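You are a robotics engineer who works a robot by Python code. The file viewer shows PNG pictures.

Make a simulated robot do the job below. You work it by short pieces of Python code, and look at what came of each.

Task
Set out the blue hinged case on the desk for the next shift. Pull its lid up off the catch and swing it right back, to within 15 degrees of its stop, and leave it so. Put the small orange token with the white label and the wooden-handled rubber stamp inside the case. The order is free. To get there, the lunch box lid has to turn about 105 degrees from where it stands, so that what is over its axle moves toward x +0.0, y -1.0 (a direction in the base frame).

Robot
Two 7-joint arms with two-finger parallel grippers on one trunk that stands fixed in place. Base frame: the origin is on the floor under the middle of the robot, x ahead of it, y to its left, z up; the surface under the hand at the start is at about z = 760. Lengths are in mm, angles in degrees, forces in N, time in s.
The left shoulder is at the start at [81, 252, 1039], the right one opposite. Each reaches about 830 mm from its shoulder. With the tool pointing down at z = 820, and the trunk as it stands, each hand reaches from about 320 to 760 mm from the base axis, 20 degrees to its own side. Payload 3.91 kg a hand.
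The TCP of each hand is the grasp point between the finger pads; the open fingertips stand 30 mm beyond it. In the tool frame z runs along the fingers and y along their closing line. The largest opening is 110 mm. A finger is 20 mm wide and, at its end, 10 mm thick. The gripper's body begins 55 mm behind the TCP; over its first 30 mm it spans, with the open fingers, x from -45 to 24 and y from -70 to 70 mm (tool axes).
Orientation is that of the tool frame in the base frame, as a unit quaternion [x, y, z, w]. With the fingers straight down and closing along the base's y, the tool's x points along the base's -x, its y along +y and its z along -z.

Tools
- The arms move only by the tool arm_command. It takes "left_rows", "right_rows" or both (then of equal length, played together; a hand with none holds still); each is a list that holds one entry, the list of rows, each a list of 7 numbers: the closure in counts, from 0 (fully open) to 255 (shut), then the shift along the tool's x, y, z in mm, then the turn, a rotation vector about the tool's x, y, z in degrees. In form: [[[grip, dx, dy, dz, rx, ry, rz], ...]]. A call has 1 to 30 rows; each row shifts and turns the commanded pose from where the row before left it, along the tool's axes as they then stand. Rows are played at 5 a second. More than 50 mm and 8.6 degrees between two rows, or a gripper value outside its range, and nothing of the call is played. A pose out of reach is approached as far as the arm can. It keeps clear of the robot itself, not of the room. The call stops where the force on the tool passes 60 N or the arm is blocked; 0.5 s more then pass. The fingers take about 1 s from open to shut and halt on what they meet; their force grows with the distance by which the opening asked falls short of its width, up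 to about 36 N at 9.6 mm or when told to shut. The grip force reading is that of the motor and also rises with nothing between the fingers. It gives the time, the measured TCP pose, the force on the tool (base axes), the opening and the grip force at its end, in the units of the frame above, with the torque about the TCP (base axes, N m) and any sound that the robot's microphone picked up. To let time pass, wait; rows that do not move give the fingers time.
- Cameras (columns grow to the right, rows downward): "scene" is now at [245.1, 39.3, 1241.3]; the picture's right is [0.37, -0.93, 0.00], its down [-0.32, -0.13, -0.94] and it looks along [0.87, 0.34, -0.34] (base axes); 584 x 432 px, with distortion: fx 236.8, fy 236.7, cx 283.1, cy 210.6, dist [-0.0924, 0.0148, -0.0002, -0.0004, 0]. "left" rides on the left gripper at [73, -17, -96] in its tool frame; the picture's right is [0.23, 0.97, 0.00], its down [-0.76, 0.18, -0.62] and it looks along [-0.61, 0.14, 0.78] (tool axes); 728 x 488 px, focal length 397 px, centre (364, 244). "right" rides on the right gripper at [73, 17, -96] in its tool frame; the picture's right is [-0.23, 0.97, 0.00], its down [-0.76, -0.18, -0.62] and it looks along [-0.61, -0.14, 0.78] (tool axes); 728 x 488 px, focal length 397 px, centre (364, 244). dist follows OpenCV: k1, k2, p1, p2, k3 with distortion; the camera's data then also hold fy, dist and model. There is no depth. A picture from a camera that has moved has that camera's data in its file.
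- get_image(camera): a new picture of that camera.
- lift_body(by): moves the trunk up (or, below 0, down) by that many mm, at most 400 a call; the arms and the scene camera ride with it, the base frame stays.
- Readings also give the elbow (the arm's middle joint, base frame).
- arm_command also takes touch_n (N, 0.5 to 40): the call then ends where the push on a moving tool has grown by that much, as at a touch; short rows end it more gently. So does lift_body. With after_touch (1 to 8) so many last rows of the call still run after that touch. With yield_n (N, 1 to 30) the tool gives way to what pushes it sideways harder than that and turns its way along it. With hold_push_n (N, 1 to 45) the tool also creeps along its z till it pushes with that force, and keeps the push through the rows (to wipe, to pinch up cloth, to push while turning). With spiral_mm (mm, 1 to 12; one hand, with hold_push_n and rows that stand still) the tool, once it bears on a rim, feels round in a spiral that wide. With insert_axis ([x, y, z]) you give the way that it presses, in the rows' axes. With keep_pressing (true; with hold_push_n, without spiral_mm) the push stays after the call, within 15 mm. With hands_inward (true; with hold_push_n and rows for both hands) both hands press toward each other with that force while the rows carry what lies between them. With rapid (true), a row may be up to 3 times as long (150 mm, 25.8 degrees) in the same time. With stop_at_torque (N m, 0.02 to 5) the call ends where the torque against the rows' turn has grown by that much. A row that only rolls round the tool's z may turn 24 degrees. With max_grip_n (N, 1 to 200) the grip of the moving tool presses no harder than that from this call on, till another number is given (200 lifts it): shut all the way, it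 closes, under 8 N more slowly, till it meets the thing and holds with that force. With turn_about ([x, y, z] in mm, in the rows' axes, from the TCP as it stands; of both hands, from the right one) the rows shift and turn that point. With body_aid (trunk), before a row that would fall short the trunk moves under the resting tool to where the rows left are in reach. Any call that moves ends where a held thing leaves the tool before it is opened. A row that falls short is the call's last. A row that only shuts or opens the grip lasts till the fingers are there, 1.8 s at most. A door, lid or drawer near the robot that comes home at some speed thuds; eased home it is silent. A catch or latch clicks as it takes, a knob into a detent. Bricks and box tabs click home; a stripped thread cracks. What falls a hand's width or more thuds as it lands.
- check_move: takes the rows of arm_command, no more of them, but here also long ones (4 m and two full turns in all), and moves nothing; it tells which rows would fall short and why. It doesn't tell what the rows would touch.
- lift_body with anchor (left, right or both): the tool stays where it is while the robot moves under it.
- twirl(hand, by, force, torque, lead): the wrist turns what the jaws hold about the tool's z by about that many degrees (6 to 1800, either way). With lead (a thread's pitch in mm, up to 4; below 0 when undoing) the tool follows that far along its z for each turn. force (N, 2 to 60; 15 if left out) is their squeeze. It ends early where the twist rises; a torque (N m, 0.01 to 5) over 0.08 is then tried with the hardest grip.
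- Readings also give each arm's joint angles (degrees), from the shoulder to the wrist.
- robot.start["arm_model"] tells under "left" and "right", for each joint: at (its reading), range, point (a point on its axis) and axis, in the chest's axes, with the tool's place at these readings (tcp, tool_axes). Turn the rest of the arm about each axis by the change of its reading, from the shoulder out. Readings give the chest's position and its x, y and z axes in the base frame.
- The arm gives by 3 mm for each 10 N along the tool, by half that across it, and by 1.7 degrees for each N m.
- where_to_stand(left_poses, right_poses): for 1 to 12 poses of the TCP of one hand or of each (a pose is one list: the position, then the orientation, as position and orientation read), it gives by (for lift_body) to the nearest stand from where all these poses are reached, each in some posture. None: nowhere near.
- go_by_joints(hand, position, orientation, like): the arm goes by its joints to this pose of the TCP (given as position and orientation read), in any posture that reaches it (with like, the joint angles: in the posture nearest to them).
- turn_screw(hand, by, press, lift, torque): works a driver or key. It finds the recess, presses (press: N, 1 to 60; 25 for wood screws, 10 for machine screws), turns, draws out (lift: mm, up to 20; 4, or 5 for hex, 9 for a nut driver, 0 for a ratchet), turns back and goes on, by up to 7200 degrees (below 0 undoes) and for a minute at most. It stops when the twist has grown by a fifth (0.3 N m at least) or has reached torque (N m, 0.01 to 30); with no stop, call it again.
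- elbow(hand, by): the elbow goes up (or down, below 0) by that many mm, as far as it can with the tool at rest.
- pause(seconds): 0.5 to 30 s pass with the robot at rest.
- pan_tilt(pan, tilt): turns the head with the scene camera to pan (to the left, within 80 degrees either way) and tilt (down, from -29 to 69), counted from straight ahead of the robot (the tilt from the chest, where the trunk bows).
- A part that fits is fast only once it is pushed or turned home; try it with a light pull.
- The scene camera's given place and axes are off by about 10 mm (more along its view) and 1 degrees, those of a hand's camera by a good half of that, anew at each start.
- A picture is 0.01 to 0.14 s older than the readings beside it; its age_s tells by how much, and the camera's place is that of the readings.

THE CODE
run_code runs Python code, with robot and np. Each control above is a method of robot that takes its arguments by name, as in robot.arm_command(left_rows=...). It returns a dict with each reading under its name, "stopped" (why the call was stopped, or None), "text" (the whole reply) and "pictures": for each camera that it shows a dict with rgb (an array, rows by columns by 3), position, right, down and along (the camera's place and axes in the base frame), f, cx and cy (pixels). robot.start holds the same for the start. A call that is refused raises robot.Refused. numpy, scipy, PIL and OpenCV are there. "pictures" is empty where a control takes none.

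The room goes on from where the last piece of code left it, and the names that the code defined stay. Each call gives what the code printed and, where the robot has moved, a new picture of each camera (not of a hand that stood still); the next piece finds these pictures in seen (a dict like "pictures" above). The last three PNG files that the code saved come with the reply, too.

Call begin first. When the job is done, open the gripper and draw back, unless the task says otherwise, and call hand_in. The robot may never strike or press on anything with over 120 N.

Request:
begin()

```text
The code runs in /workdir/runs/start0.
time: 0.0
left_position: [401.7, 446.7, 1092.5]
left_orientation: [0.0, 1.0, 0.0, 0.001]
left_ft_force: [0.0, -1.3, 1.2]
left_torque: [0.01, 0.01, -0.03]
left_opening: 109.9
left_finger_force: 0.0
left_joint angles: [29.8, 118.0, 25.1, 102.5, 122.4, -101.8, 23.1]
left_elbow: [119.6, 538.1, 1203.5]
right_position: [364.4, 27.2, 1176.6]
right_orientation: [0.0, 1.0, 0.0, 0.001]
right_ft_force: [0.4, -0.3, 0.9]
right_torque: [0.01, 0.03, -0.04]
right_opening: 110.1
right_finger_force: 0.1
right_joint angles: [154.7, 3.5, -66.2, 84.2, -58.4, 115.2, -85.4]
right_elbow: [360.4, -245.3, 1220.3]
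trunk travel left (down, up): [-300.0, 214.0]
chest position: [64.6, -0.1, 1048.8]
chest axes: [[0.8328, 0.0, -0.5536], [0.0, 1.0, 0.0], [0.5536, 0.0, 0.8328]]
head pan, tilt: [21.5, 20.1]
at 0 s; pictures: scene, right, left
```

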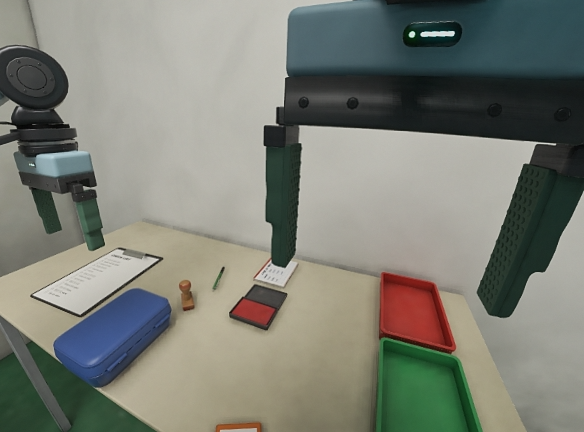

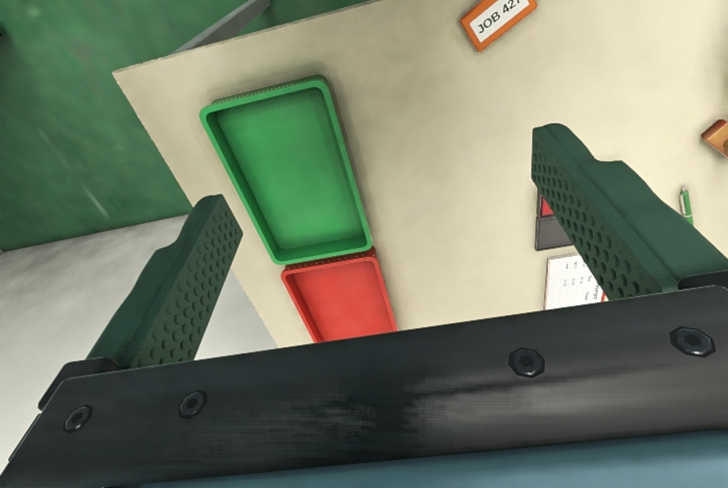

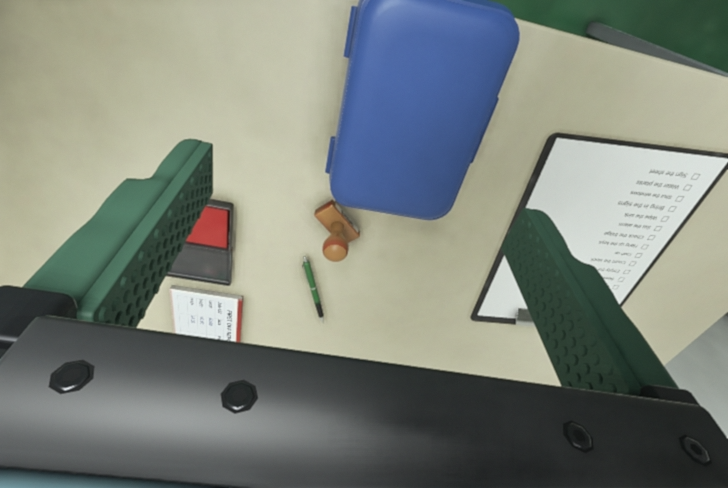

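```python
import numpy as np, cv2, json
from PIL import Image
from scipy.spatial.transform import Rotation as Rot
np.set_printoptions(precision=2, suppress=True, linewidth=150)
s=robot.start
for k,v in s.items():
    if k not in('pictures','text'): print(k, v)
for c,p in s['pictures'].items():
    print(c,{k:v for k,v in p.items() if k!='rgb'})
```

```text
stopped None
time 0.0
left_position [401.7, 446.7, 1092.5]
left_orientation [0.0, 1.0, 0.0, 0.001]
left_ft_force [0.0, -1.3, 1.2]
left_torque [0.01, 0.01, -0.03]
left_opening 109.9
left_finger_force 0.0
left_joint angles [29.8, 118.0, 25.1, 102.5, 122.4, -101.8, 23.1]
left_elbow [119.6, 538.1, 1203.5]
right_position [364.4, 27.2, 1176.6]
right_orientation [0.0, 1.0, 0.0, 0.001]
right_ft_force [0.4, -0.3, 0.9]
right_torque [0.01, 0.03, -0.04]
right_opening 110.1
right_finger_force 0.1
right_joint angles [154.7, 3.5, -66.2, 84.2, -58.4, 115.2, -85.4]
right_elbow [360.4, -245.3, 1220.3]
trunk travel left (down, up) [-300.0, 214.0]
chest position [64.6, -0.1, 1048.8]
chest axes [[0.8328, 0.0, -0.5536], [0.0, 1.0, 0.0], [0.5536, 0.0, 0.8328]]
head pan, tilt [21.5, 20.1]
arm_model {'left': {'at': [29.83, 117.96, 25.07, 102.47, 122.41, -101.82, 23.15], 'range': [[-66.0, 170.0], [-23.0, 147.0], [-147.0, 147.0], [2.0, 144.0], [-164.0, 164.0], [-115.0, 115.0], [-172.0, 172.0]], 'point': [[20.0, 182.0, 0.0], [20.0, 252.0, 0.0], [-3.3, 340.2, 40.6], [-39.6, 540.0, 158.6], [19.9, 526.8, 241.3], [152.7, 446.4, 381.1], [183.2, 446.4, 335.3]], 'axis': [[0.0, -1.0, 0.0], [0.8675, 0.0, 0.4974], [0.2332, -0.8833, -0.4067], [0.7656, 0.4247, -0.4833], [-0.6358, 0.3847, -0.6691], [-0.3274, -0.9195, -0.2176], [-0.554, 0.0002, 0.8325]], 'slides': [False, False, False, False, False, False, False], 'tcp': [258.0, 446.3, 222.9], 'tool_axes': [[-0.8325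, 0.0, -0.554], [0.0001, 1.0, -0.0002], [0.554, -0.0002, -0.8325]]}, 'right': {'at': [154.68, 3.52, -66.18, 84.15, -58.44, 115.16, -85.45], 'range': [[-66.0, 170.0], [-23.0, 147.0], [-147.0, 147.0], [2.0, 144.0], [-164.0, 164.0], [-115.0, 115.0], [-172.0, 172.0]], 'point': [[20.0, -182.0, 0.0], [20.0, -252.0, 0.0], [62.6, -258.1, 90.1], [151.8, -245.0, 307.0], [136.5, -161.0, 364.1], [74.8, 27.5, 429.7], [105.2, 27.5, 383.9]], 'axis': [[0.0, -1.0, 0.0], [0.9039, 0.0, -0.4277], [0.4268, -0.0613, 0.9022], [-0.8376, -0.403, 0.3689], [-0.2957, 0.9021, 0.3142], [-0.8298, -0.0796, -0.5524], [0.5541, 0.0003, -0.8324]], 'slides': [False, False, False, False, False, False, False], 'tcp': [180.0, 27.5, 271.6], 'tool_axes': [[-0.8324, -0.0002, -0.5541], [-0.0003, 1.0, 0.0001], [0.5541, 0.0003, -0.8324]]}}
scene {'position': array([ 245.1,   39.3, 1241.3]), 'right': array([ 0.37, -0.93,  0.  ]), 'down': array([-0.32, -0.13, -0.94]), 'along': array([ 0.87,  0.34, -0.34]), 'f': 236.8, 'cx': 283.1, 'cy': 210.6, 'fy': 236.7, 'dist': array([-0.09,  0.01, -0.  , -0.  ,  0.  ]), 'model': 'radial', 'age_s': 0.029}
right {'position': array([ 292. ,   44.8, 1272.1]), 'right': array([0.23, 0.97, 0.  ]), 'down': array([ 0.76, -0.18,  0.62]), 'along': array([ 0.61, -0.14, -0.78]), 'f': 396.6, 'cx': 364.0, 'cy': 244.0, 'age_s': 0.03}
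left {'position': array([ 328.2,  430.1, 1189. ]), 'right': array([-0.23,  0.97,  0.  ]), 'down': array([0.76, 0.18, 0.62]), 'along': array([ 0.61,  0.14, -0.78]), 'f': 396.6, 'cx': 364.0, 'cy': 244.0, 'age_s': 0.023}
at 0 s; pictures: none, as the robot has not moved
```

```python
def ray(p,u,v):
    if 'dist' in p:
        K=np.array([[p['f'],0,p['cx']],[0,p['fy'],p['cy']],[0,0,1]])
        x,y=cv2.undistortPointsIter(np.array([[[u,v]]],float),K,np.array(p['dist'],float),None,None,(3,100,1e-9))[0,0]
    else:
        x=(u-p['cx'])/p['f']; y=(v-p['cy'])/p['f']
    d=np.array(p['along'])+x*np.array(p['right'])+y*np.array(p['down'])
    return np.array(p['position'],float), d/np.linalg.norm(d)
def onz(p,u,v,z):
    o,d=ray(p,u,v); return o+d*(z-o[2])/d[2]
def proj(p,X):
    X=np.atleast_2d(np.array(X,float))-p['position']
    c=np.stack([X@p['right'],X@p['down'],X@p['along']],1)
    if 'dist' in p:
        K=np.array([[p['f'],0,p['cx']],[0,p['fy'],p['cy']],[0,0,1]])
        return cv2.projectPoints(c,np.zeros(3),np.zeros(3),K,np.array(p['dist'],float))[0][:,0]
    return np.stack([p['cx']+p['f']*c[:,0]/c[:,2],p['cy']+p['f']*c[:,1]/c[:,2]],1)
def tri(obs):
    A=np.zeros((3,3));b=np.zeros(3);rs=[]
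    for p,u,v in obs:
        o,d=ray(p,u,v);M=np.eye(3)-np.outer(d,d);A+=M;b+=M@o;rs.append((o,M))
    X=np.linalg.solve(A,b)
    return X,[float(np.linalg.norm(M@(X-o))) for o,M in rs]
def crop(p,box,name,sc=4,step=20,marks=None):
    x0,y0,x1,y1=box
    im=cv2.resize(np.ascontiguousarray(p['rgb'][y0:y1,x0:x1]),None,fx=sc,fy=sc,interpolation=cv2.INTER_CUBIC)
    for u in range((x0//step+1)*step,x1,step):
        X=int((u-x0+.5)*sc); cv2.line(im,(X,0),(X,8),(255,255,0),1); cv2.putText(im,str(u),(X-12,20),0,.38,(255,255,0),1)
    for v in range((y0//step+1)*step,y1,step):
        Y=int((v-y0+.5)*sc); cv2.line(im,(0,Y),(8,Y),(255,255,0),1); cv2.putText(im,str(v),(10,Y+4),0,.38,(255,255,0),1)
    if marks is not None:
        for m in proj(p,marks):
            cv2.circle(im,(int((m[0]-x0+.5)*sc),int((m[1]-y0+.5)*sc)),2,(255,0,255),-1)
    Image.fromarray(im).save(name)
P0=robot.start['pictures']
print('stamp knob',tri([(P0['scene'],185,286),(P0['left'],335,250)]))
print('pen tip',tri([(P0['scene'],214,289),(P0['left'],305,257)]))
print('clipboard corner',tri([(P0['scene'],163,258),(P0['left'],472,320)]),tri([(P0['scene'],79,317),(P0['left'],552,133)]))
print('token',onz(P0['right'],497,18,765),onz(P0['scene'],239,428,765))
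for uv in [(332,195),(445,218),(520,30),(360,5),(490,130),(350,30),(331,155)]:
    print(uv,onz(P0['left'],*uv,800))
crop(P0['scene'],(20,250,240,410),'a.png',4)
crop(P0['left'],(290,0,560,280),'b.png',3)
```

```text
stamp knob (array([615.63, 463.91, 844.34]), [3.3871814863298906, 3.3871814863299794])
pen tip (array([686.25, 432.31, 789.19]), [6.778123743529889, 6.778123743529954])
clipboard corner (array([742.16, 692.55, 801.09]), [6.43351879312542, 6.433518793125338]) (array([438.99, 644.8 , 820.66]), [0.8197091551001041, 0.819709155100133])
token [404.17 172.52 765.  ] [424.06 190.47 765.  ]
(332, 195) [568.48 450.13 800.  ]
(445, 218) [569.45 587.14 800.  ]
(520, 30) [364.99 580.67 800.  ]
(360, 5) [378.5  439.65 800.  ]
(490, 130) [455.81 593.47 800.  ]
(350, 30) [398.97 435.31 800.  ]
(331, 155) [519.93 440.21 800.  ]
at 0 s; pictures: a.png, b.png
```

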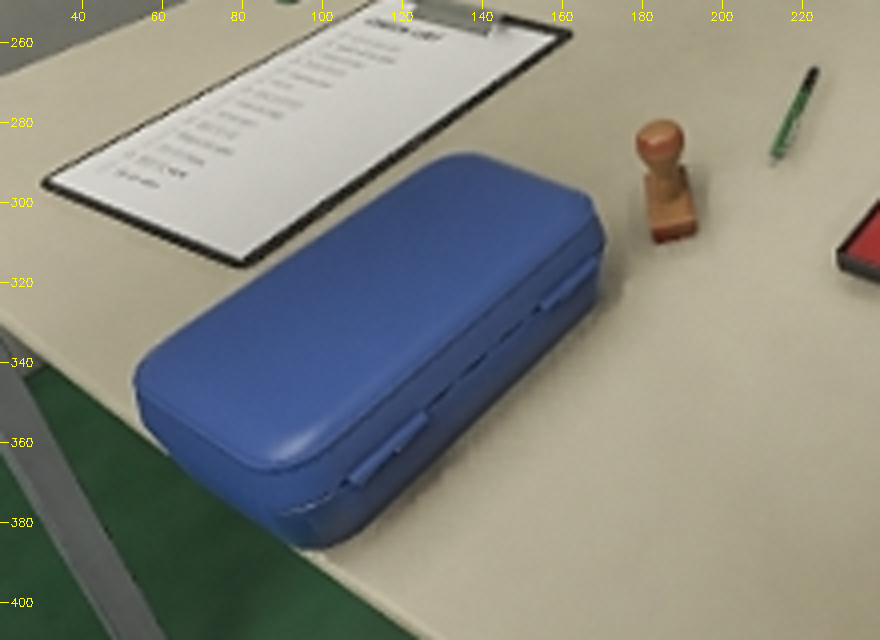

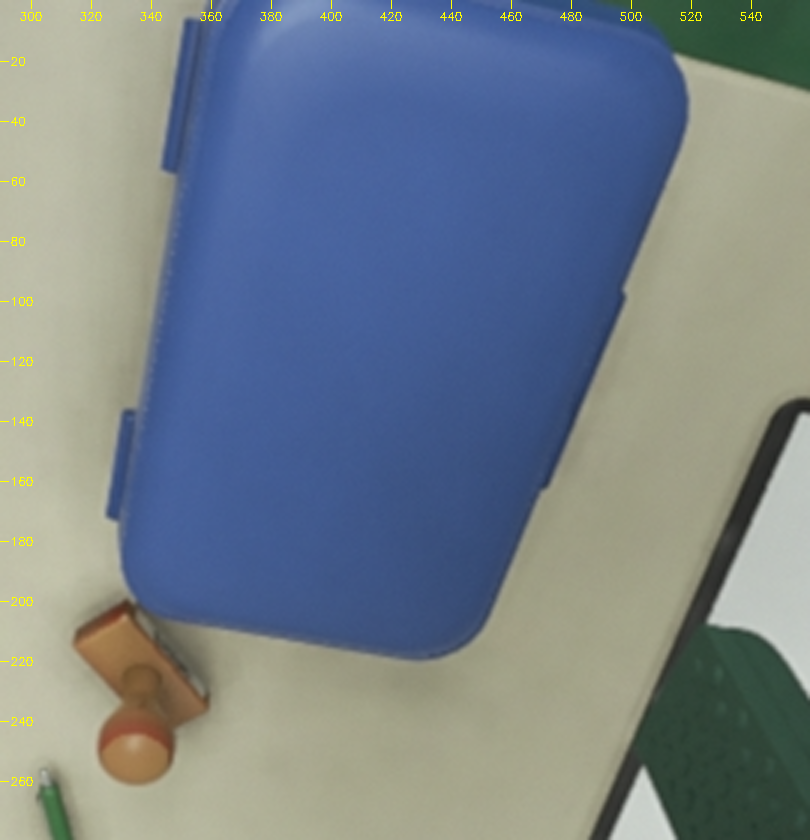

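```python
S=dict(robot.start)
GR={'left':0,'right':0}
def upd(r):
    global S
    S.update({k:v for k,v in r.items() if k not in('pictures',)})
    return r
def pose(h): return np.array(S[h+'_position'],float), Rot.from_quat(S[h+'_orientation'])
def show(r,h=None):
    for hh in ([h] if h else ['left','right']):
        if hh+'_position' not in r: continue
        p,R=pose(hh); M=R.as_matrix()
        print(hh,'p',p,'x',M[:,0],'z',M[:,2],'F',r.get(hh+'_ft_force'),'T',r.get(hh+'_torque'),'open',r.get(hh+'_opening'),'gf',r.get(hh+'_finger_force'),'q',r.get(hh+'_joint angles'),'elb',r.get(hh+'_elbow'))
    print('t',r.get('time'),'stopped',r.get('stopped'), [l for l in r['text'].split('\n') if 'sound' in l.lower() or 'short' in l.lower() or 'heard' in l.lower()])
def frame(z,x):
    z=np.array(z,float);z/=np.linalg.norm(z);x=np.array(x,float);x=x-z*(x@z);x/=np.linalg.norm(x)
    return Rot.from_matrix(np.stack([x,np.cross(z,x),z],1))
def down(yaw): return Rot.from_euler('z',yaw,degrees=True)*frame([0,0,-1],[-1,0,0])
def mkrows(h,wps,grip=None,step=35,ang=7,start=None):
    p,R=start if start is not None else pose(h)
    g=GR[h] if grip is None else grip
    rows=[]
    for (p1,R1) in wps:
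        p1=np.array(p1,float); R1=R if R1 is None else R1
        rv=(R.inv()*R1).as_rotvec()
        n=max(1,int(np.ceil(max(np.linalg.norm(p1-p)/step,np.degrees(np.linalg.norm(rv))/ang))))
        d=(p1-p)/n
        for i in range(n):
            rows.append([g]+[float(a) for a in R.inv().apply(d)]+[float(a) for a in np.degrees(rv/n)])
            R=R*Rot.from_rotvec(rv/n)
        p=p1;R=R1
    return rows
def play(h,rows,quiet=False,**kw):
    for i in range(0,len(rows),30):
        r=upd(robot.arm_command(**{h+'_rows':[rows[i:i+30]]},**kw))
        GR[h]=rows[i:i+30][-1][0]
        if r['stopped']: break
    if not quiet: show(r,h)
    return r
def go(h,p,R=None,grip=None,step=35,ang=7,quiet=False,**kw):
    return play(h,mkrows(h,[(p,R)],grip,step,ang),quiet,**kw)
def chk(h,wps,start=None):
    rows=mkrows(h,wps,step=400,ang=90,start=start)
    r=robot.check_move(**{h+'_rows':[rows]}); print(r['text']); return r
def grip(h,g,n=2,**kw): return play(h,[[g,0,0,0,0,0,0]]*n,**kw)
r=upd(robot.pan_tilt(pan=45,tilt=40)); print(r['text'])
chk('left',[([390,510,1030],down(0))])
r=go('left',[390,510,1030],down(0))
print(r['text'])
```

```text
time: 1.0
left_position: [401.7, 446.8, 1092.5]
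left_orientation: [0.0, 1.0, 0.0, 0.001]
left_ft_force: [0.0, -0.3, -0.2]
left_torque: [0.02, -0.01, 0.0]
left_opening: 109.9
left_finger_force: 0.0
left_joint angles: [29.8, 118.0, 25.1, 102.5, 122.4, -101.8, 23.1]
left_elbow: [119.6, 538.1, 1203.5]
right_position: [364.4, 27.2, 1176.6]
right_orientation: [0.0, 1.0, 0.0, 0.001]
right_ft_force: [0.1, 0.5, 0.6]
right_torque: [0.01, -0.01, -0.02]
right_opening: 110.1
right_finger_force: 0.0
right_joint angles: [154.7, 3.5, -66.2, 84.2, -58.4, 115.2, -85.4]
right_elbow: [360.4, -245.3, 1220.3]
trunk travel left (down, up): [-300.0, 214.0]
chest position: [64.6, -0.1, 1048.8]
chest axes: [[0.8328, 0.0, -0.5536], [0.0, 1.0, 0.0], [0.5536, 0.0, 0.8328]]
head pan, tilt: [23.2, 21.5]
cut short: leg 1
every row is in reach
left p [ 389.8  508.8 1032.7] x [-1.  0. -0.] z [-0. -0. -1.] F [-0.6, 0.3, 0.0] T [0.0, -0.02, 0.04] open 109.9 gf 0.1 q [41.5, 109.1, 8.2, 104.0, 112.9, -100.4, 16.1] elb [94.2, 564.4, 1156.8]
t 2.1 stopped None []
time: 2.1
left_position: [389.8, 508.8, 1032.7]
left_orientation: [0.001, 1.0, -0.002, 0.0]
left_ft_force: [-0.6, 0.3, 0.0]
left_torque: [0.0, -0.02, 0.04]
left_opening: 109.9
left_finger_force: 0.1
left_joint angles: [41.5, 109.1, 8.2, 104.0, 112.9, -100.4, 16.1]
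left_elbow: [94.2, 564.4, 1156.8]
right_position: [364.4, 27.4, 1176.5]
right_orientation: [0.0, 1.0, 0.0, 0.001]
right_ft_force: [-0.1, -0.3, -0.3]
right_torque: [-0.01, -0.02, 0.0]
right_opening: 110.1
right_finger_force: 0.1
right_joint angles: [154.6, 3.5, -66.2, 84.2, -58.5, 115.1, -85.4]
right_elbow: [358.9, -243.9, 1220.3]
left joints allow a turn about the tool's z of: [190.0, -180.0]
trunk travel left (down, up): [-300.0, 214.0]
chest position: [64.6, 0.0, 1049.1]
chest axes: [[0.8329, 0.0, -0.5534], [0.0, 1.0, -0.0001], [0.5534, 0.0001, 0.8329]]
head pan, tilt: [23.2, 21.5]
at 2 s; pictures: scene, left
```

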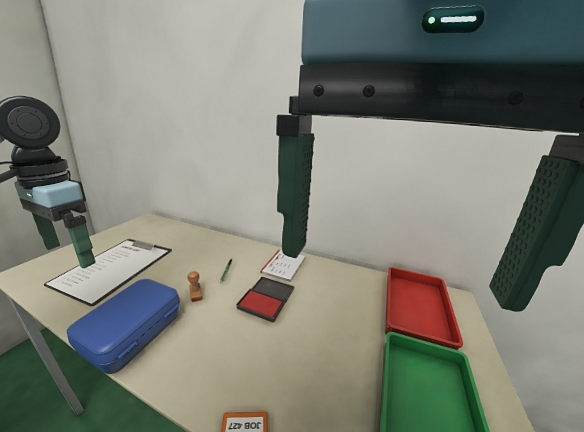

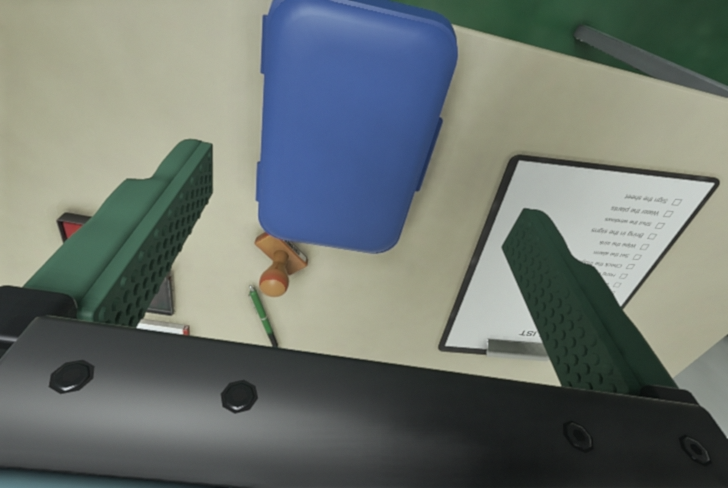

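```python
P1=dict(seen)
print(r['pictures'].keys())
chk('right',[([400,27,1100],down(0)),([400,60,980],down(0))])
print(robot.where_to_stand(left_poses=[[460,590,850]+list(down(0).as_quat()),[410,180,790]+list(down(0).as_quat())])['text'])
```

```text
dict_keys([])
every row is in reach
by: 0.0
at 2 s; pictures: scene
```

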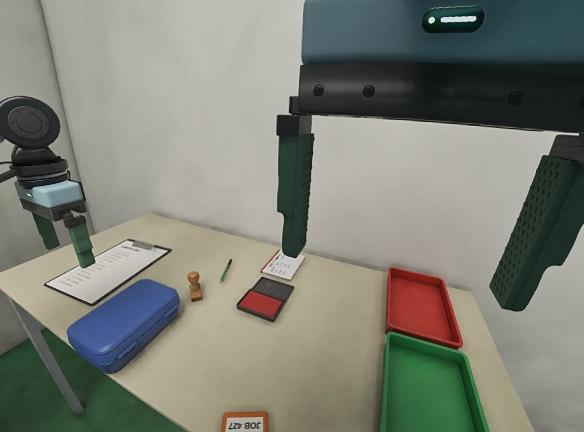

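```python
r=play('right',mkrows('right',[([420,27,1100],down(0)),([420,40,960],down(0))]))
r=upd(robot.pan_tilt(pan=50,tilt=42)); print(r['head pan, tilt'], r['stopped'])
```

```text
right p [420.   40.6 960.7] x [-1.  0. -0.] z [ 0.  0. -1.] F [0.0, 0.7, -0.6] T [0.02, 0.03, 0.03] open 110.1 gf 0.0 q [139.2, 7.7, -87.3, 99.1, -74.1, 92.3, -87.9] elb [404.5, -266.5, 1125.3]
t 4.0 stopped None []
[50.0, 42.1] None
at 5 s; pictures: scene, right
```

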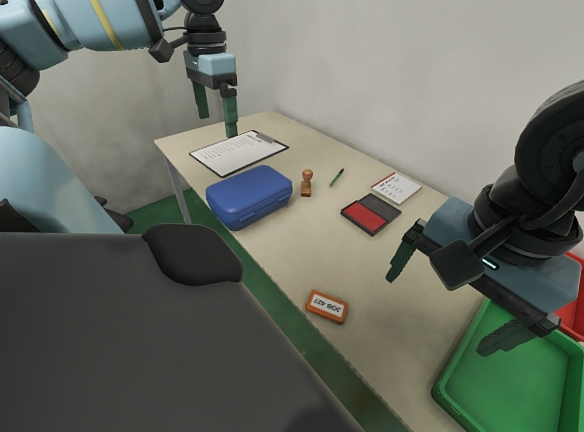

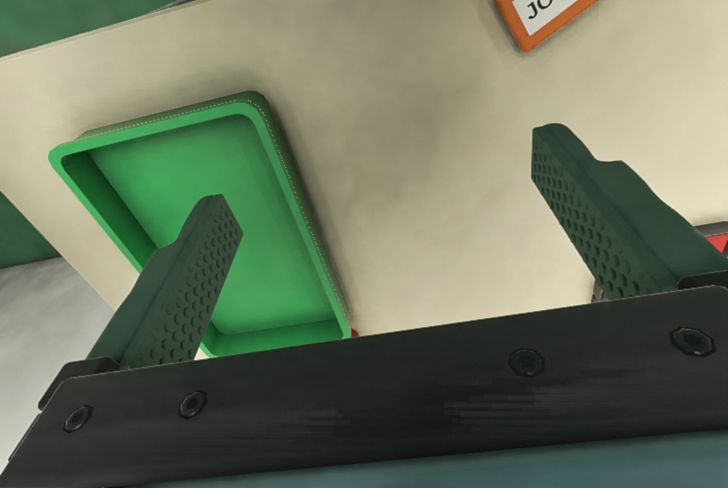

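```python
P2=dict(seen)
chk('left',[([450,640,960],down(-90))])
r=go('left',[450,640,960],down(-90))
```

```text
every row is in reach
left p [449.6 642.7 957.2] x [ 0.  1. -0.] z [-0.01 -0.   -1.  ] F [-0.6, -0.3, 0.2] T [-0.01, -0.04, 0.01] open 109.9 gf 0.0 q [10.4, 109.0, 19.6, 73.2, 108.2, -90.9, -99.8] elb [152.6, 562.5, 1135.3]
t 8.3 stopped None []
at 8 s; pictures: scene, left
```

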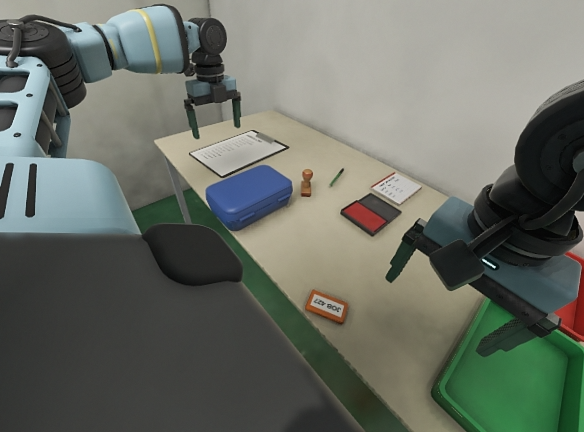

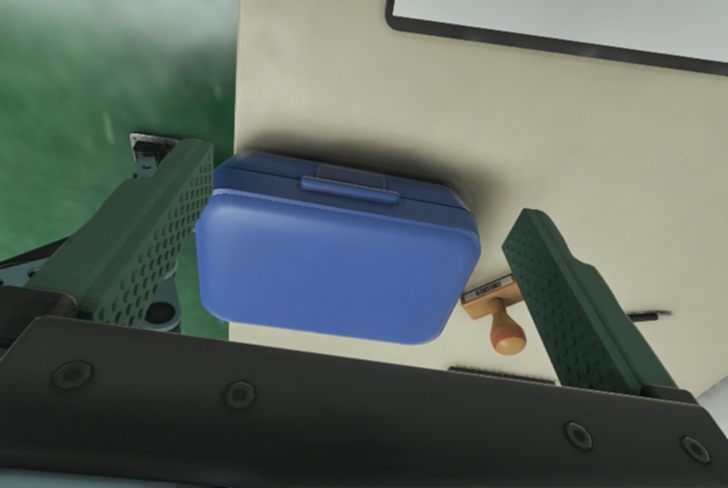

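```python
P3=dict(seen)
crop(P3['left'],(190,120,540,370),'a.png',3)
print(tri([(P3['left'],302,183),(P1['left'],442,119),(P0['left'],498,98)]))
print(tri([(P3['left'],400,197),(P1['left'],419,190),(P0['left'],472,162)]))
print('knob',tri([(P3['left'],509,338),(P1['left'],274,282),(P0['left'],335,248)]))
print('pen black end',tri([(P3['left'],659,317),(P0['left'],322,317),(P1['left'],276,347)]))
print('clip corner',tri([(P3['left'],389,27),(P0['left'],552,134),(P1['left'],513,156)]))
Rv=frame([0,-0.42,-0.9],[0,1,0])
chk('left',[([455,660,880],Rv)])
```

```text
(array([419.63, 577.31, 822.  ]), [2.8004807349773397, 1.7003250045964349, 1.5719853602305724])
(array([486.61, 580.57, 819.71]), [3.07521071782967, 1.7550638316686662, 1.748634800781032])
knob (array([622.83, 464.68, 827.42]), [1.8107652907045886, 1.370500144096673, 0.711565025208493])
pen black end (array([804.19, 474.85, 775.87]), [0.879710879685176, 1.190390460502801, 1.8735039693455346])
clip corner (array([455.53, 672.21, 771.44]), [3.5545549277913615, 2.4910556435383384, 1.9475910237190586])
every row is in reach
at 8 s; pictures: scene, a.png
```

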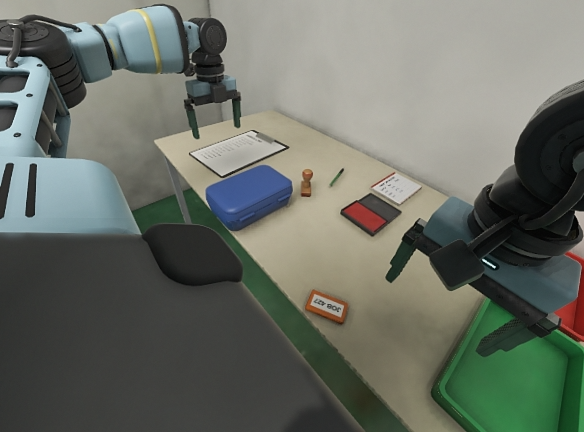

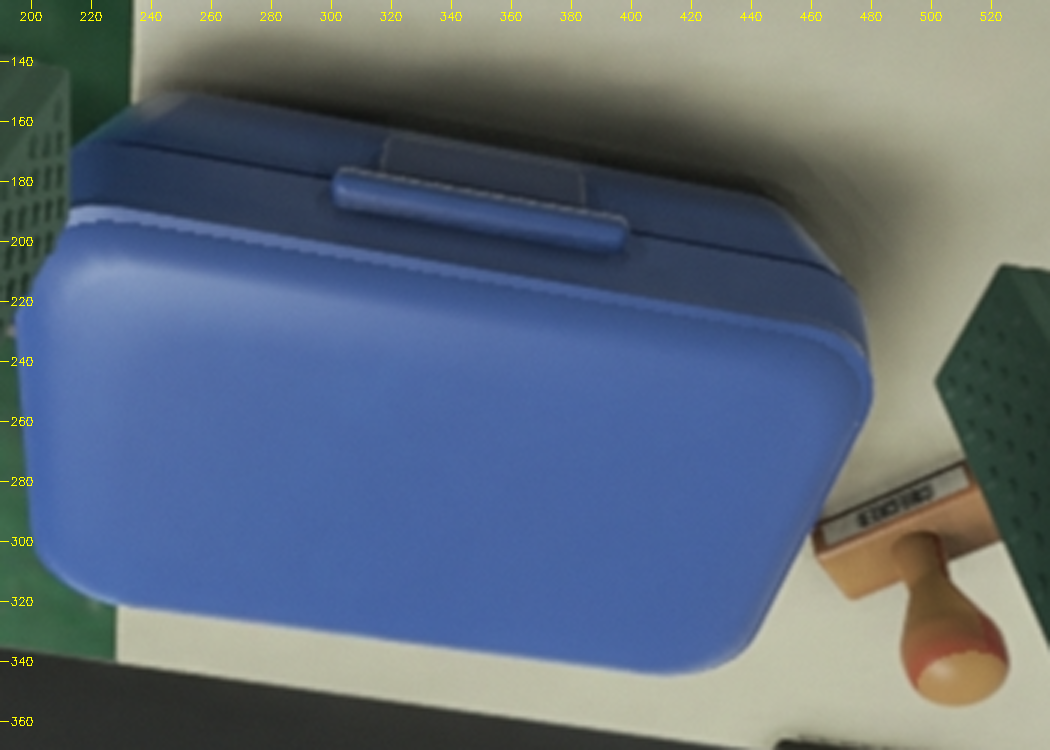

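```python
r=go('left',[455,650,890],Rv)
P4={'left':robot.get_image(camera='left')['pictures']['left']}
crop(P4['left'],(190,60,540,340),'a.png',3)
```

```text
left p [454.9 649.9 888.5] x [ 0.    0.91 -0.42] z [ 0.   -0.42 -0.91] F [0.1, -0.1, 0.0] T [0.02, 0.03, 0.0] open 109.9 gf 0.1 q [-17.8, 110.6, 28.9, 49.7, 137.4, -92.7, -120.3] elb [195.4, 559.4, 1098.4]
t 9.7 stopped None []
at 10 s; pictures: scene, left, a.png
```

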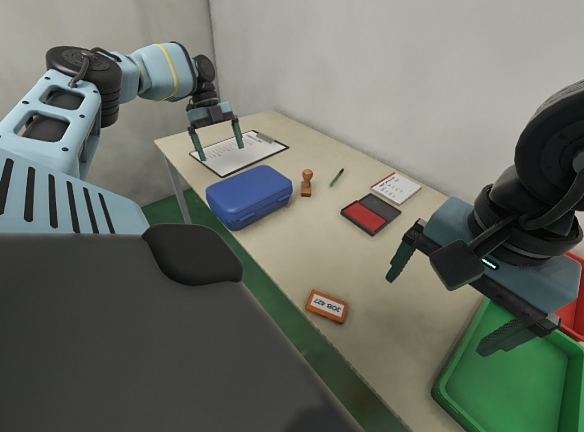

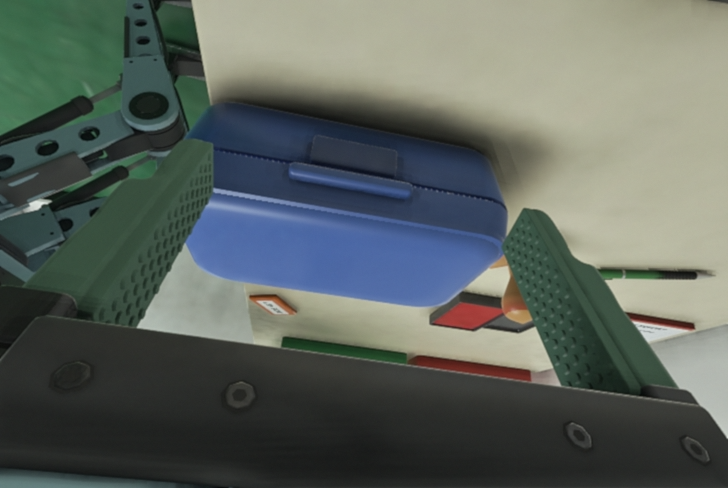

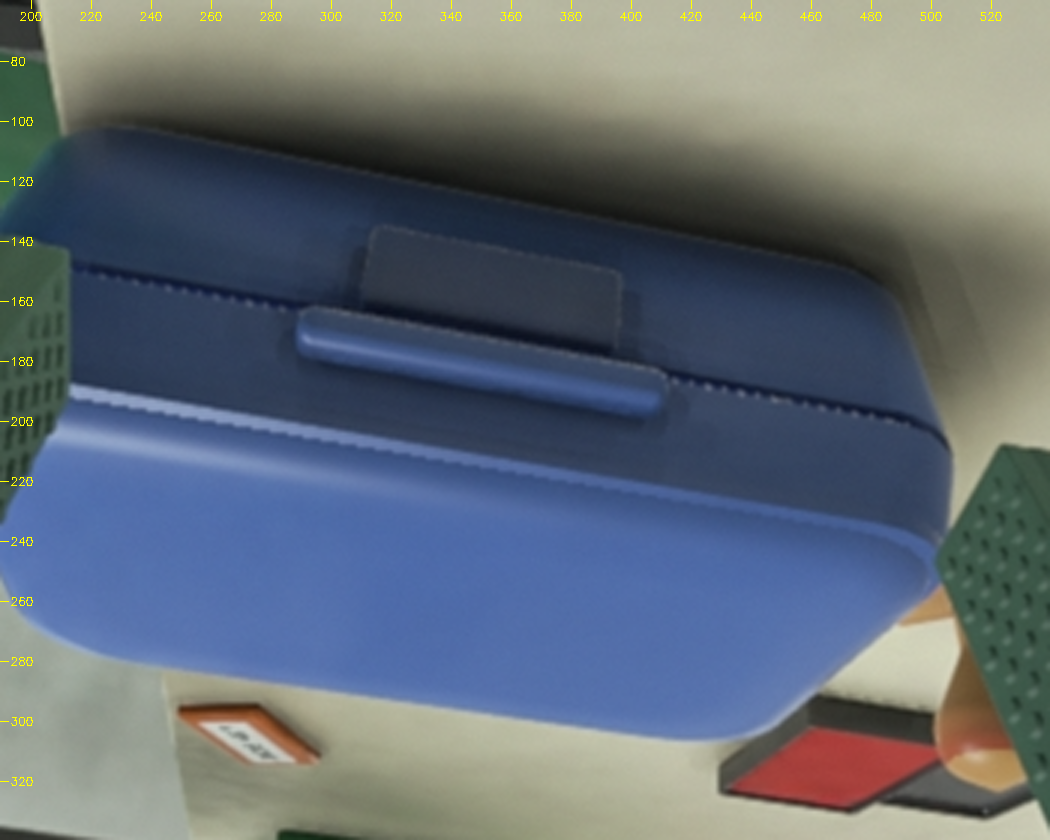

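```python
a=np.radians(25)
Re=frame([np.sin(a),0,-np.cos(a)],[-1,0,0])
wp=[([420,640,950],down(-60)),([340,610,940],down(-10)),([325,605,890],Re)]
chk('left',wp)
r=play('left',mkrows('left',wp))
P5={'left':robot.get_image(camera='left')['pictures']['left']}
crop(P5['left'],(150,60,500,340),'a.png',3)
```

```text
every row is in reach
left p [325.7 603.8 892.1] x [-0.9  -0.   -0.43] z [ 0.43 -0.   -0.9 ] F [0.3, 0.5, 0.0] T [-0.01, 0.0, -0.01] open 109.9 gf 0.2 q [-7.4, 56.4, 70.3, 116.2, 78.7, -96.1, -5.3] elb [-18.4, 545.6, 913.2]
t 13.6 stopped None []
at 14 s; pictures: scene, left, a.png
```

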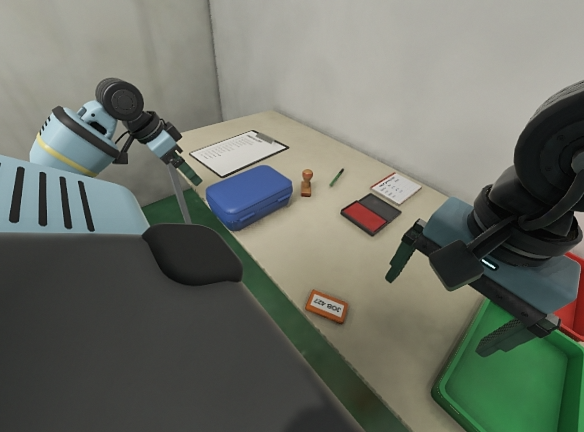

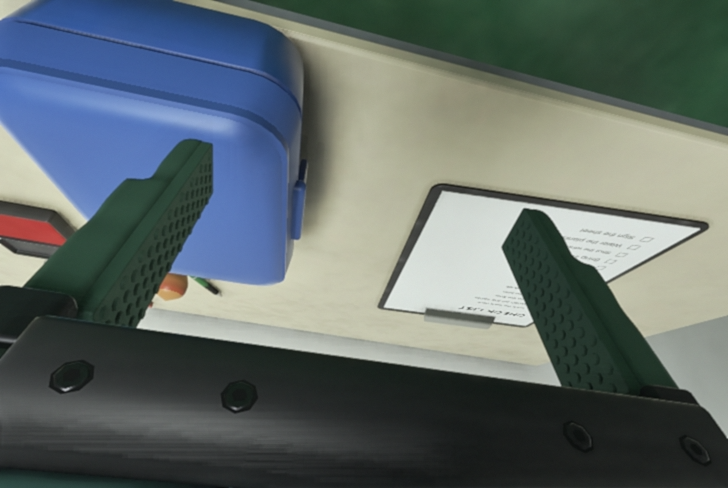

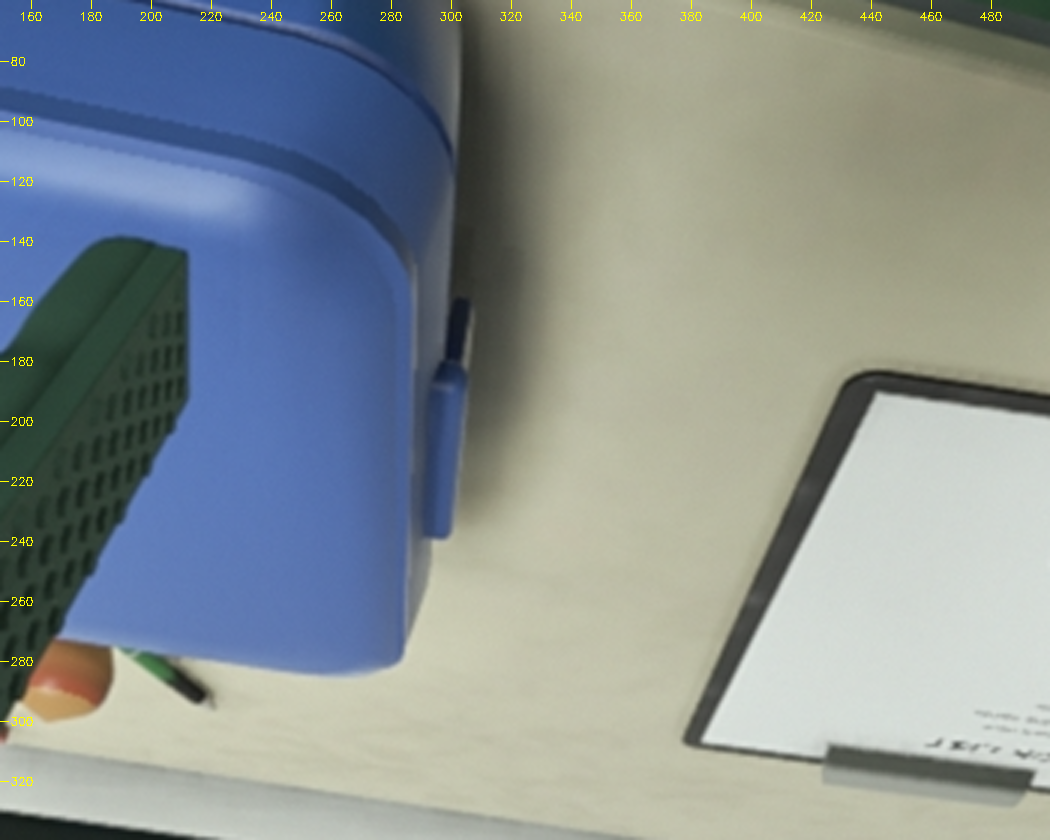

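```python
def tiles(items,name,half=16,sc=8,cols=4):
    ims=[]
    for lab,p,u,v in items:
        u=int(round(u));v=int(round(v))
        pad=cv2.copyMakeBorder(np.ascontiguousarray(p['rgb']),half,half,half,half,cv2.BORDER_CONSTANT)
        im=cv2.resize(pad[v:v+2*half+1,u:u+2*half+1],None,fx=sc,fy=sc,interpolation=cv2.INTER_CUBIC)
        im=np.clip(255*(im/255.)**0.75,0,255).astype(np.uint8)
        c=int((half+.5)*sc)
        for k in range(-15,16,5):
            cv2.line(im,(c+k*sc,0),(c+k*sc,10 if k else 22),(255,255,0),1); cv2.line(im,(0,c+k*sc),(10 if k else 22,c+k*sc),(255,255,0),1)
        cv2.circle(im,(c,c),2,(255,0,255),-1)
        cv2.putText(im,f'{lab} {u},{v}',(14,im.shape[0]-8),0,.5,(255,0,0),1)
        im[-2:]=255;im[:,-2:]=255
        ims.append(im)
    while len(ims)%cols: ims.append(np.zeros_like(ims[0]))
    Image.fromarray(np.vstack([np.hstack(ims[i:i+cols]) for i in range(0,len(ims),cols)])).save(name)
L=[P0['left'],P1['left'],P3['left'],P4['left'],P5['left']]
tiles([('pA0',L[0],556,138),('pA1',L[1],519,161),('pA2',L[2],393,15),('pA4',L[4],441,190),
('pB0',L[0],478,316),('pB1',L[1],445,346),('pB4',L[4],383,307),('pC1',L[1],713,182),('pC4',L[4],699,226),
('pen0',L[0],322,318),('pen2',L[2],660,317),('pen3',L[3],697,274),('pen4',L[4],218,293),
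('knob0',L[0],335,248),('knob1',L[1],274,282),('knob2',L[2],508,338)],'a.png')
tiles([('f1',L[1],212,143),('f2',L[1],212,191),('f3',L[1],524,208),('f4',L[1],502,247),
('lipA0',L[0],498,98),('lipA1',L[1],442,119),('lipA2',L[2],302,180),('lipA3',L[3],290,168),('lipA4',L[4],300,185),
('lipB0',L[0],472,162),('lipB1',L[1],419,190),('lipB2',L[2],398,196),('lipB3',L[3],411,190),('lipB4',L[4],297,238),
('pl2',L[2],319,164),('pl3',L[3],314,135)],'b.png')
```

```text
at 14 s; pictures: a.png, b.png
```

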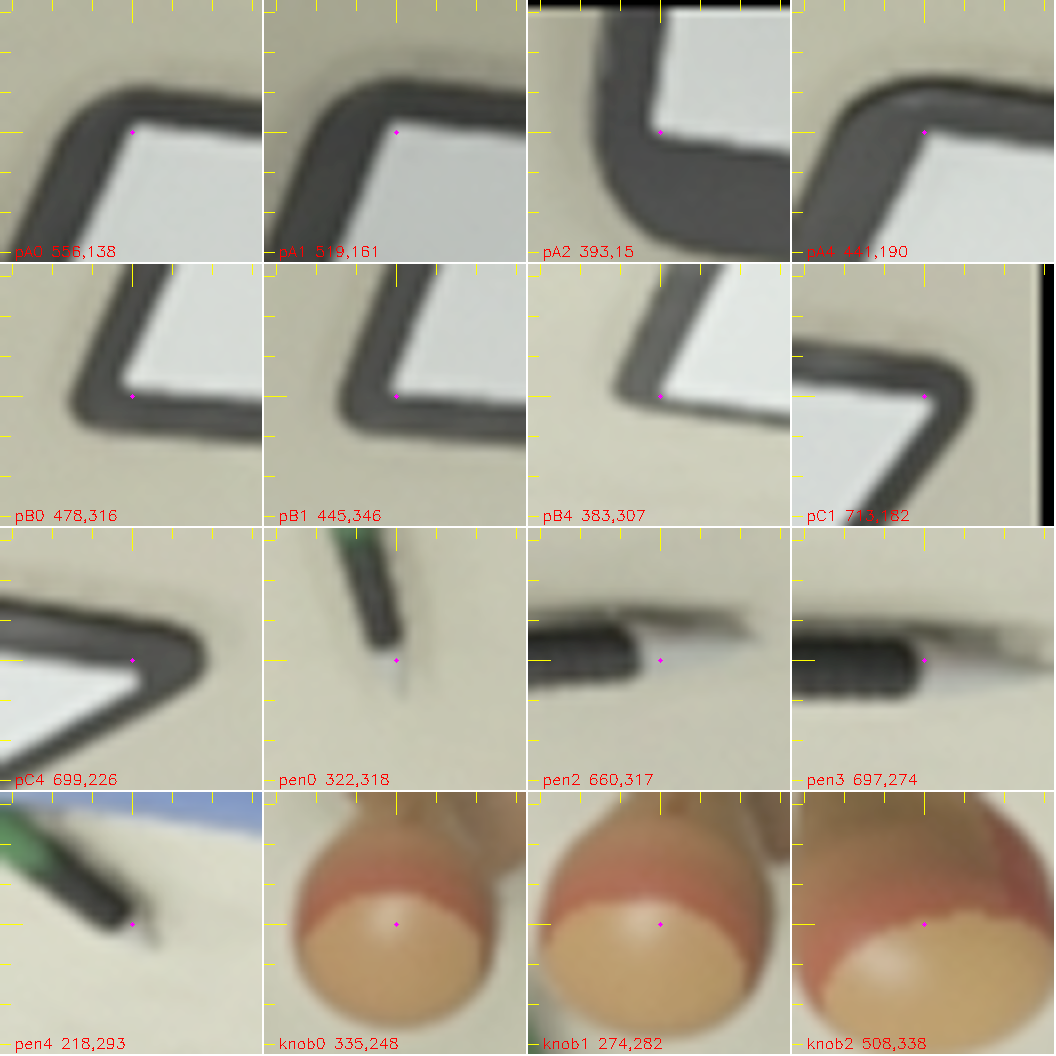

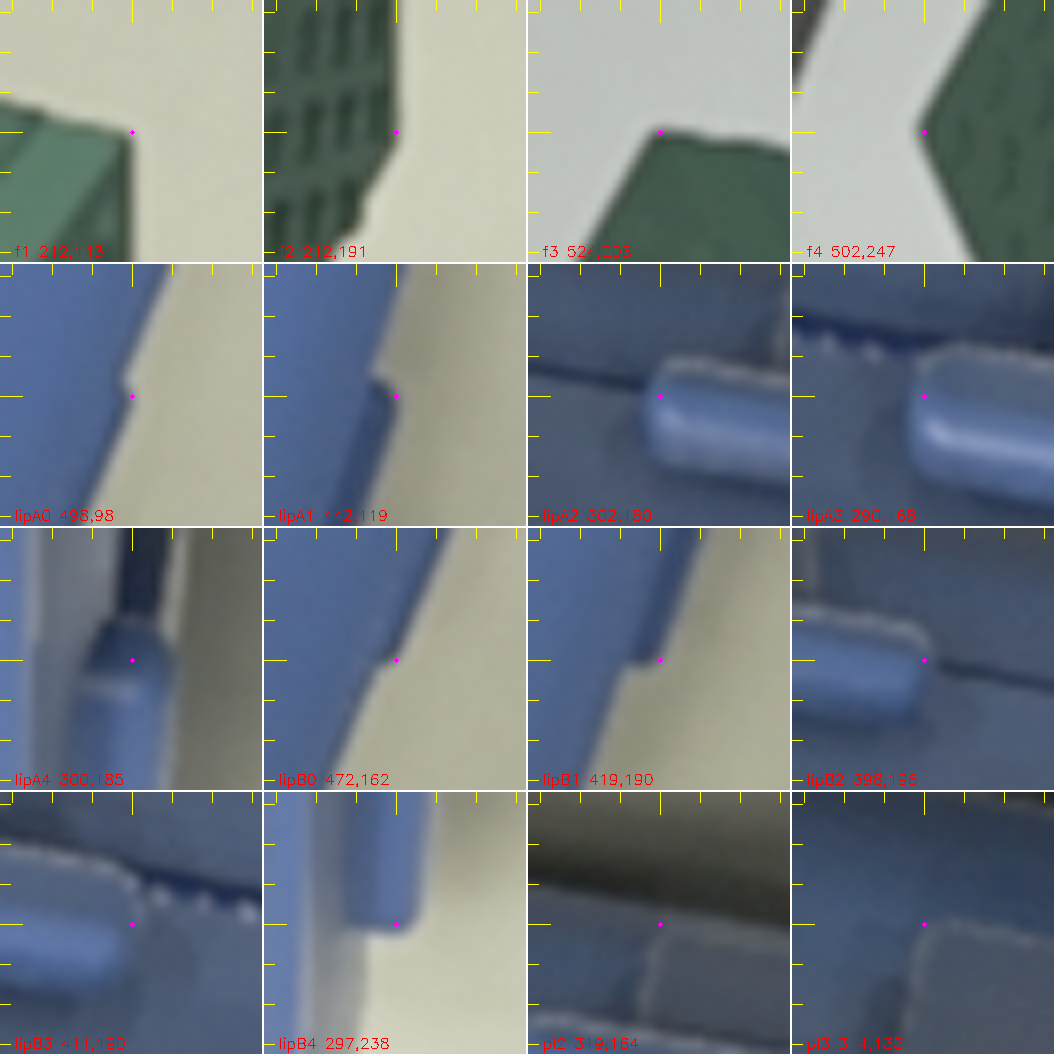

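```python
from scipy.optimize import least_squares
def corr(p,c):
    M=np.stack([p['right'],p['down'],p['along']],1)
    M2=M@Rot.from_rotvec(np.radians(c[3:6])).as_matrix()
    q=dict(p); q['position']=np.array(p['position'])+M@c[:3]; q['right'],q['down'],q['along']=M2.T
    return q
print(L[0]['right'].tolist(),L[0]['position'].tolist())
# nominal camera in tool frame
R0=Rot.from_quat(robot.start['left_orientation']);p0=np.array(robot.start['left_position'])
TL={'position':R0.inv().apply(L[0]['position']-p0),'f':L[0]['f'],'cx':364.,'cy':244.}
for k in('right','down','along'): TL[k]=R0.inv().apply(L[0][k])
print(TL)
OBS={'pA':[(0,555.8,136.5),(1,518,159.4),(2,391.7,14.8),(4,441.3,189.7)],
'pB':[(0,476.3,314.9),(1,443.8,345.5),(4,382.6,307.2)],
'pC':[(1,714.8,182.6),(4,701,228)],
'pen':[(0,320.7,316.2),(2,657.3,316),(3,696.3,275),(4,216.7,292.4)],
'knob':[(0,335,248.3),(1,273.5,282),(2,508.7,338)],
}
FT=[([10,-55,30],212,143),([-10,-55,30],212.3,192),([10,55,30],523.3,207.6),([-10,55,30],501,246.7)]
names=list(OBS)
def res(x,wf=1):
    c=x[:6];out=[c[:3]/6,c[3:]/0.6]
    for i,n in enumerate(names):
        for k,u,v in OBS[n]: out.append((proj(corr(L[k],c),x[6+3*i:9+3*i])[0]-[u,v])/(0.7 if n!='knob' else 1.5))
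    for X,u,v in FT: out.append(wf*(proj(corr(TL,c),X)[0]-[u,v])/2.5)
    return np.concatenate(out)
x0=np.concatenate([np.zeros(6)]+[tri([(L[k],u,v) for k,u,v in OBS[n]])[0] for n in names])
for wf in (0,1):
    o=least_squares(res,x0,args=(wf,)); print(wf,o.x[:6],o.cost); print(dict(zip(names,o.x[6:].reshape(-1,3)))); print(o.fun)
    print('sd',np.sqrt(np.diag(np.linalg.inv(o.jac.T@o.jac)))[:12])
CL=o.x[:6]
```

```text
[-0.2282, 0.9737, 0.0032] [328.2, 430.1, 1189.0]
{'position': array([ 73.31, -16.6 , -96.65]), 'f': 396.6, 'cx': 364.0, 'cy': 244.0, 'right': array([ 0.23,  0.97, -0.  ]), 'down': array([-0.76,  0.18, -0.62]), 'along': array([-0.6 ,  0.14,  0.78])}
0 [-3.43 -1.59  0.91  0.27  0.06  0.25] 13.67014649126959
{'pA': array([456.21, 678.55, 765.11]), 'pB': array([750.71, 707.91, 766.31]), 'pC': array([435.04, 889.19, 764.66]), 'pen': array([808.24, 469.98, 766.02]), 'knob': array([622.86, 460.92, 822.  ])}
[-0.57 -0.26  0.15  0.44  0.1   0.42 -1.73  0.49  2.32  0.48 -0.2   0.42  0.02 -0.58 -1.04 -0.71  1.67  0.94 -0.67 -0.39  1.77  0.37 -1.25 -0.85
 -0.39 -0.17 -0.66 -1.3   0.71  1.14 -0.53 -0.09 -0.64 -0.04  0.5   0.65 -0.42 -0.25  0.   -0.    0.   -0.   -0.   -0.   -0.   -0.  ]
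sd [1.33 2.71 2.01 0.27 0.19 0.19 0.8  0.9  2.14 2.67 1.56 2.13]
1 [-3.47 -3.56  3.15  0.17  0.09  0.31] 15.5720596874516
{'pA': array([456.39, 678.37, 763.68]), 'pB': array([750.49, 707.76, 765.  ]), 'pC': array([435.16, 887.77, 763.75]), 'pen': array([806.7 , 470.35, 765.11]), 'knob': array([622.6 , 461.15, 820.12])}
[-0.58 -0.59  0.52  0.28  0.15  0.51 -1.66  0.37  2.32  0.66 -0.16  0.57  0.19 -0.68 -1.01 -0.8   1.68  1.07 -0.71 -0.45  1.48  0.3  -1.04 -0.71
 -0.12 -0.47 -1.02 -1.15  1.23  1.05 -1.08  0.03 -0.63 -0.12  0.48  0.71 -0.41 -0.25  0.2  -0.3   0.19  0.83 -0.2  -0.95 -0.71  0.1 ]
sd [0.64 0.65 0.99 0.14 0.13 0.13 0.51 0.48 0.95 2.49 1.48 1.81]
at 14 s; pictures: none, as the robot has not moved
```

```python
LC=[corr(p,CL) for p in L]
print('lipA outer mid',tri([(LC[0],498,98),(LC[1],442,119),(LC[2],301,180),(LC[3],289,168),(LC[4],305,185)]))
print('lipB outer mid',tri([(LC[0],472,162),(LC[1],419,190),(LC[2],398.5,196),(LC[3],411,191),(LC[4],300,237)]))
print('plate bottom A',tri([(LC[2],319,164),(LC[3],314,135),(LC[4],306,160)]))
print('plate bottom B',tri([(LC[2],385,176),(LC[3],397,150)]))
for uv in [(351,6),(344,56),(331,136),(325,172)]: print('hinge0',onz(LC[0],*uv,812))
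for uv in [(263,15),(260,72),(258,161),(256,200)]: print('hinge1',onz(LC[1],*uv,812))
crop(L[1],(240,0,480,300),'a.png',3)
crop(L[4],(0,0,330,300),'b.png',3)
```

```text
lipA outer mid (array([417.92, 577.17, 811.7 ]), [1.5558404944216078, 1.6931571731953368, 0.7587191026914875, 1.4370761353966413, 1.1860421044881357])
lipB outer mid (array([485.21, 579.1 , 811.89]), [1.0160521380733734, 1.3216892893506957, 0.7357663519196604, 0.9319309832303964, 0.795729254385892])
plate bottom A (array([427.16, 576.01, 784.79]), [0.8456085120011464, 1.0169380573150544, 1.0417258625255037])
plate bottom B (array([476.61, 577.01, 783.3 ]), [1.2711169178603872, 1.2711169178605752])
hinge0 [377.23 429.96 812.  ]
hinge0 [415.43 431.74 812.  ]
hinge0 [489.98 433.48 812.  ]
hinge0 [530.34 434.26 812.  ]
hinge1 [377.   430.94 812.  ]
hinge1 [414.97 431.35 812.  ]
hinge1 [488.52 434.37 812.  ]
hinge1 [528.53 435.01 812.  ]
at 14 s; pictures: a.png, b.png
```

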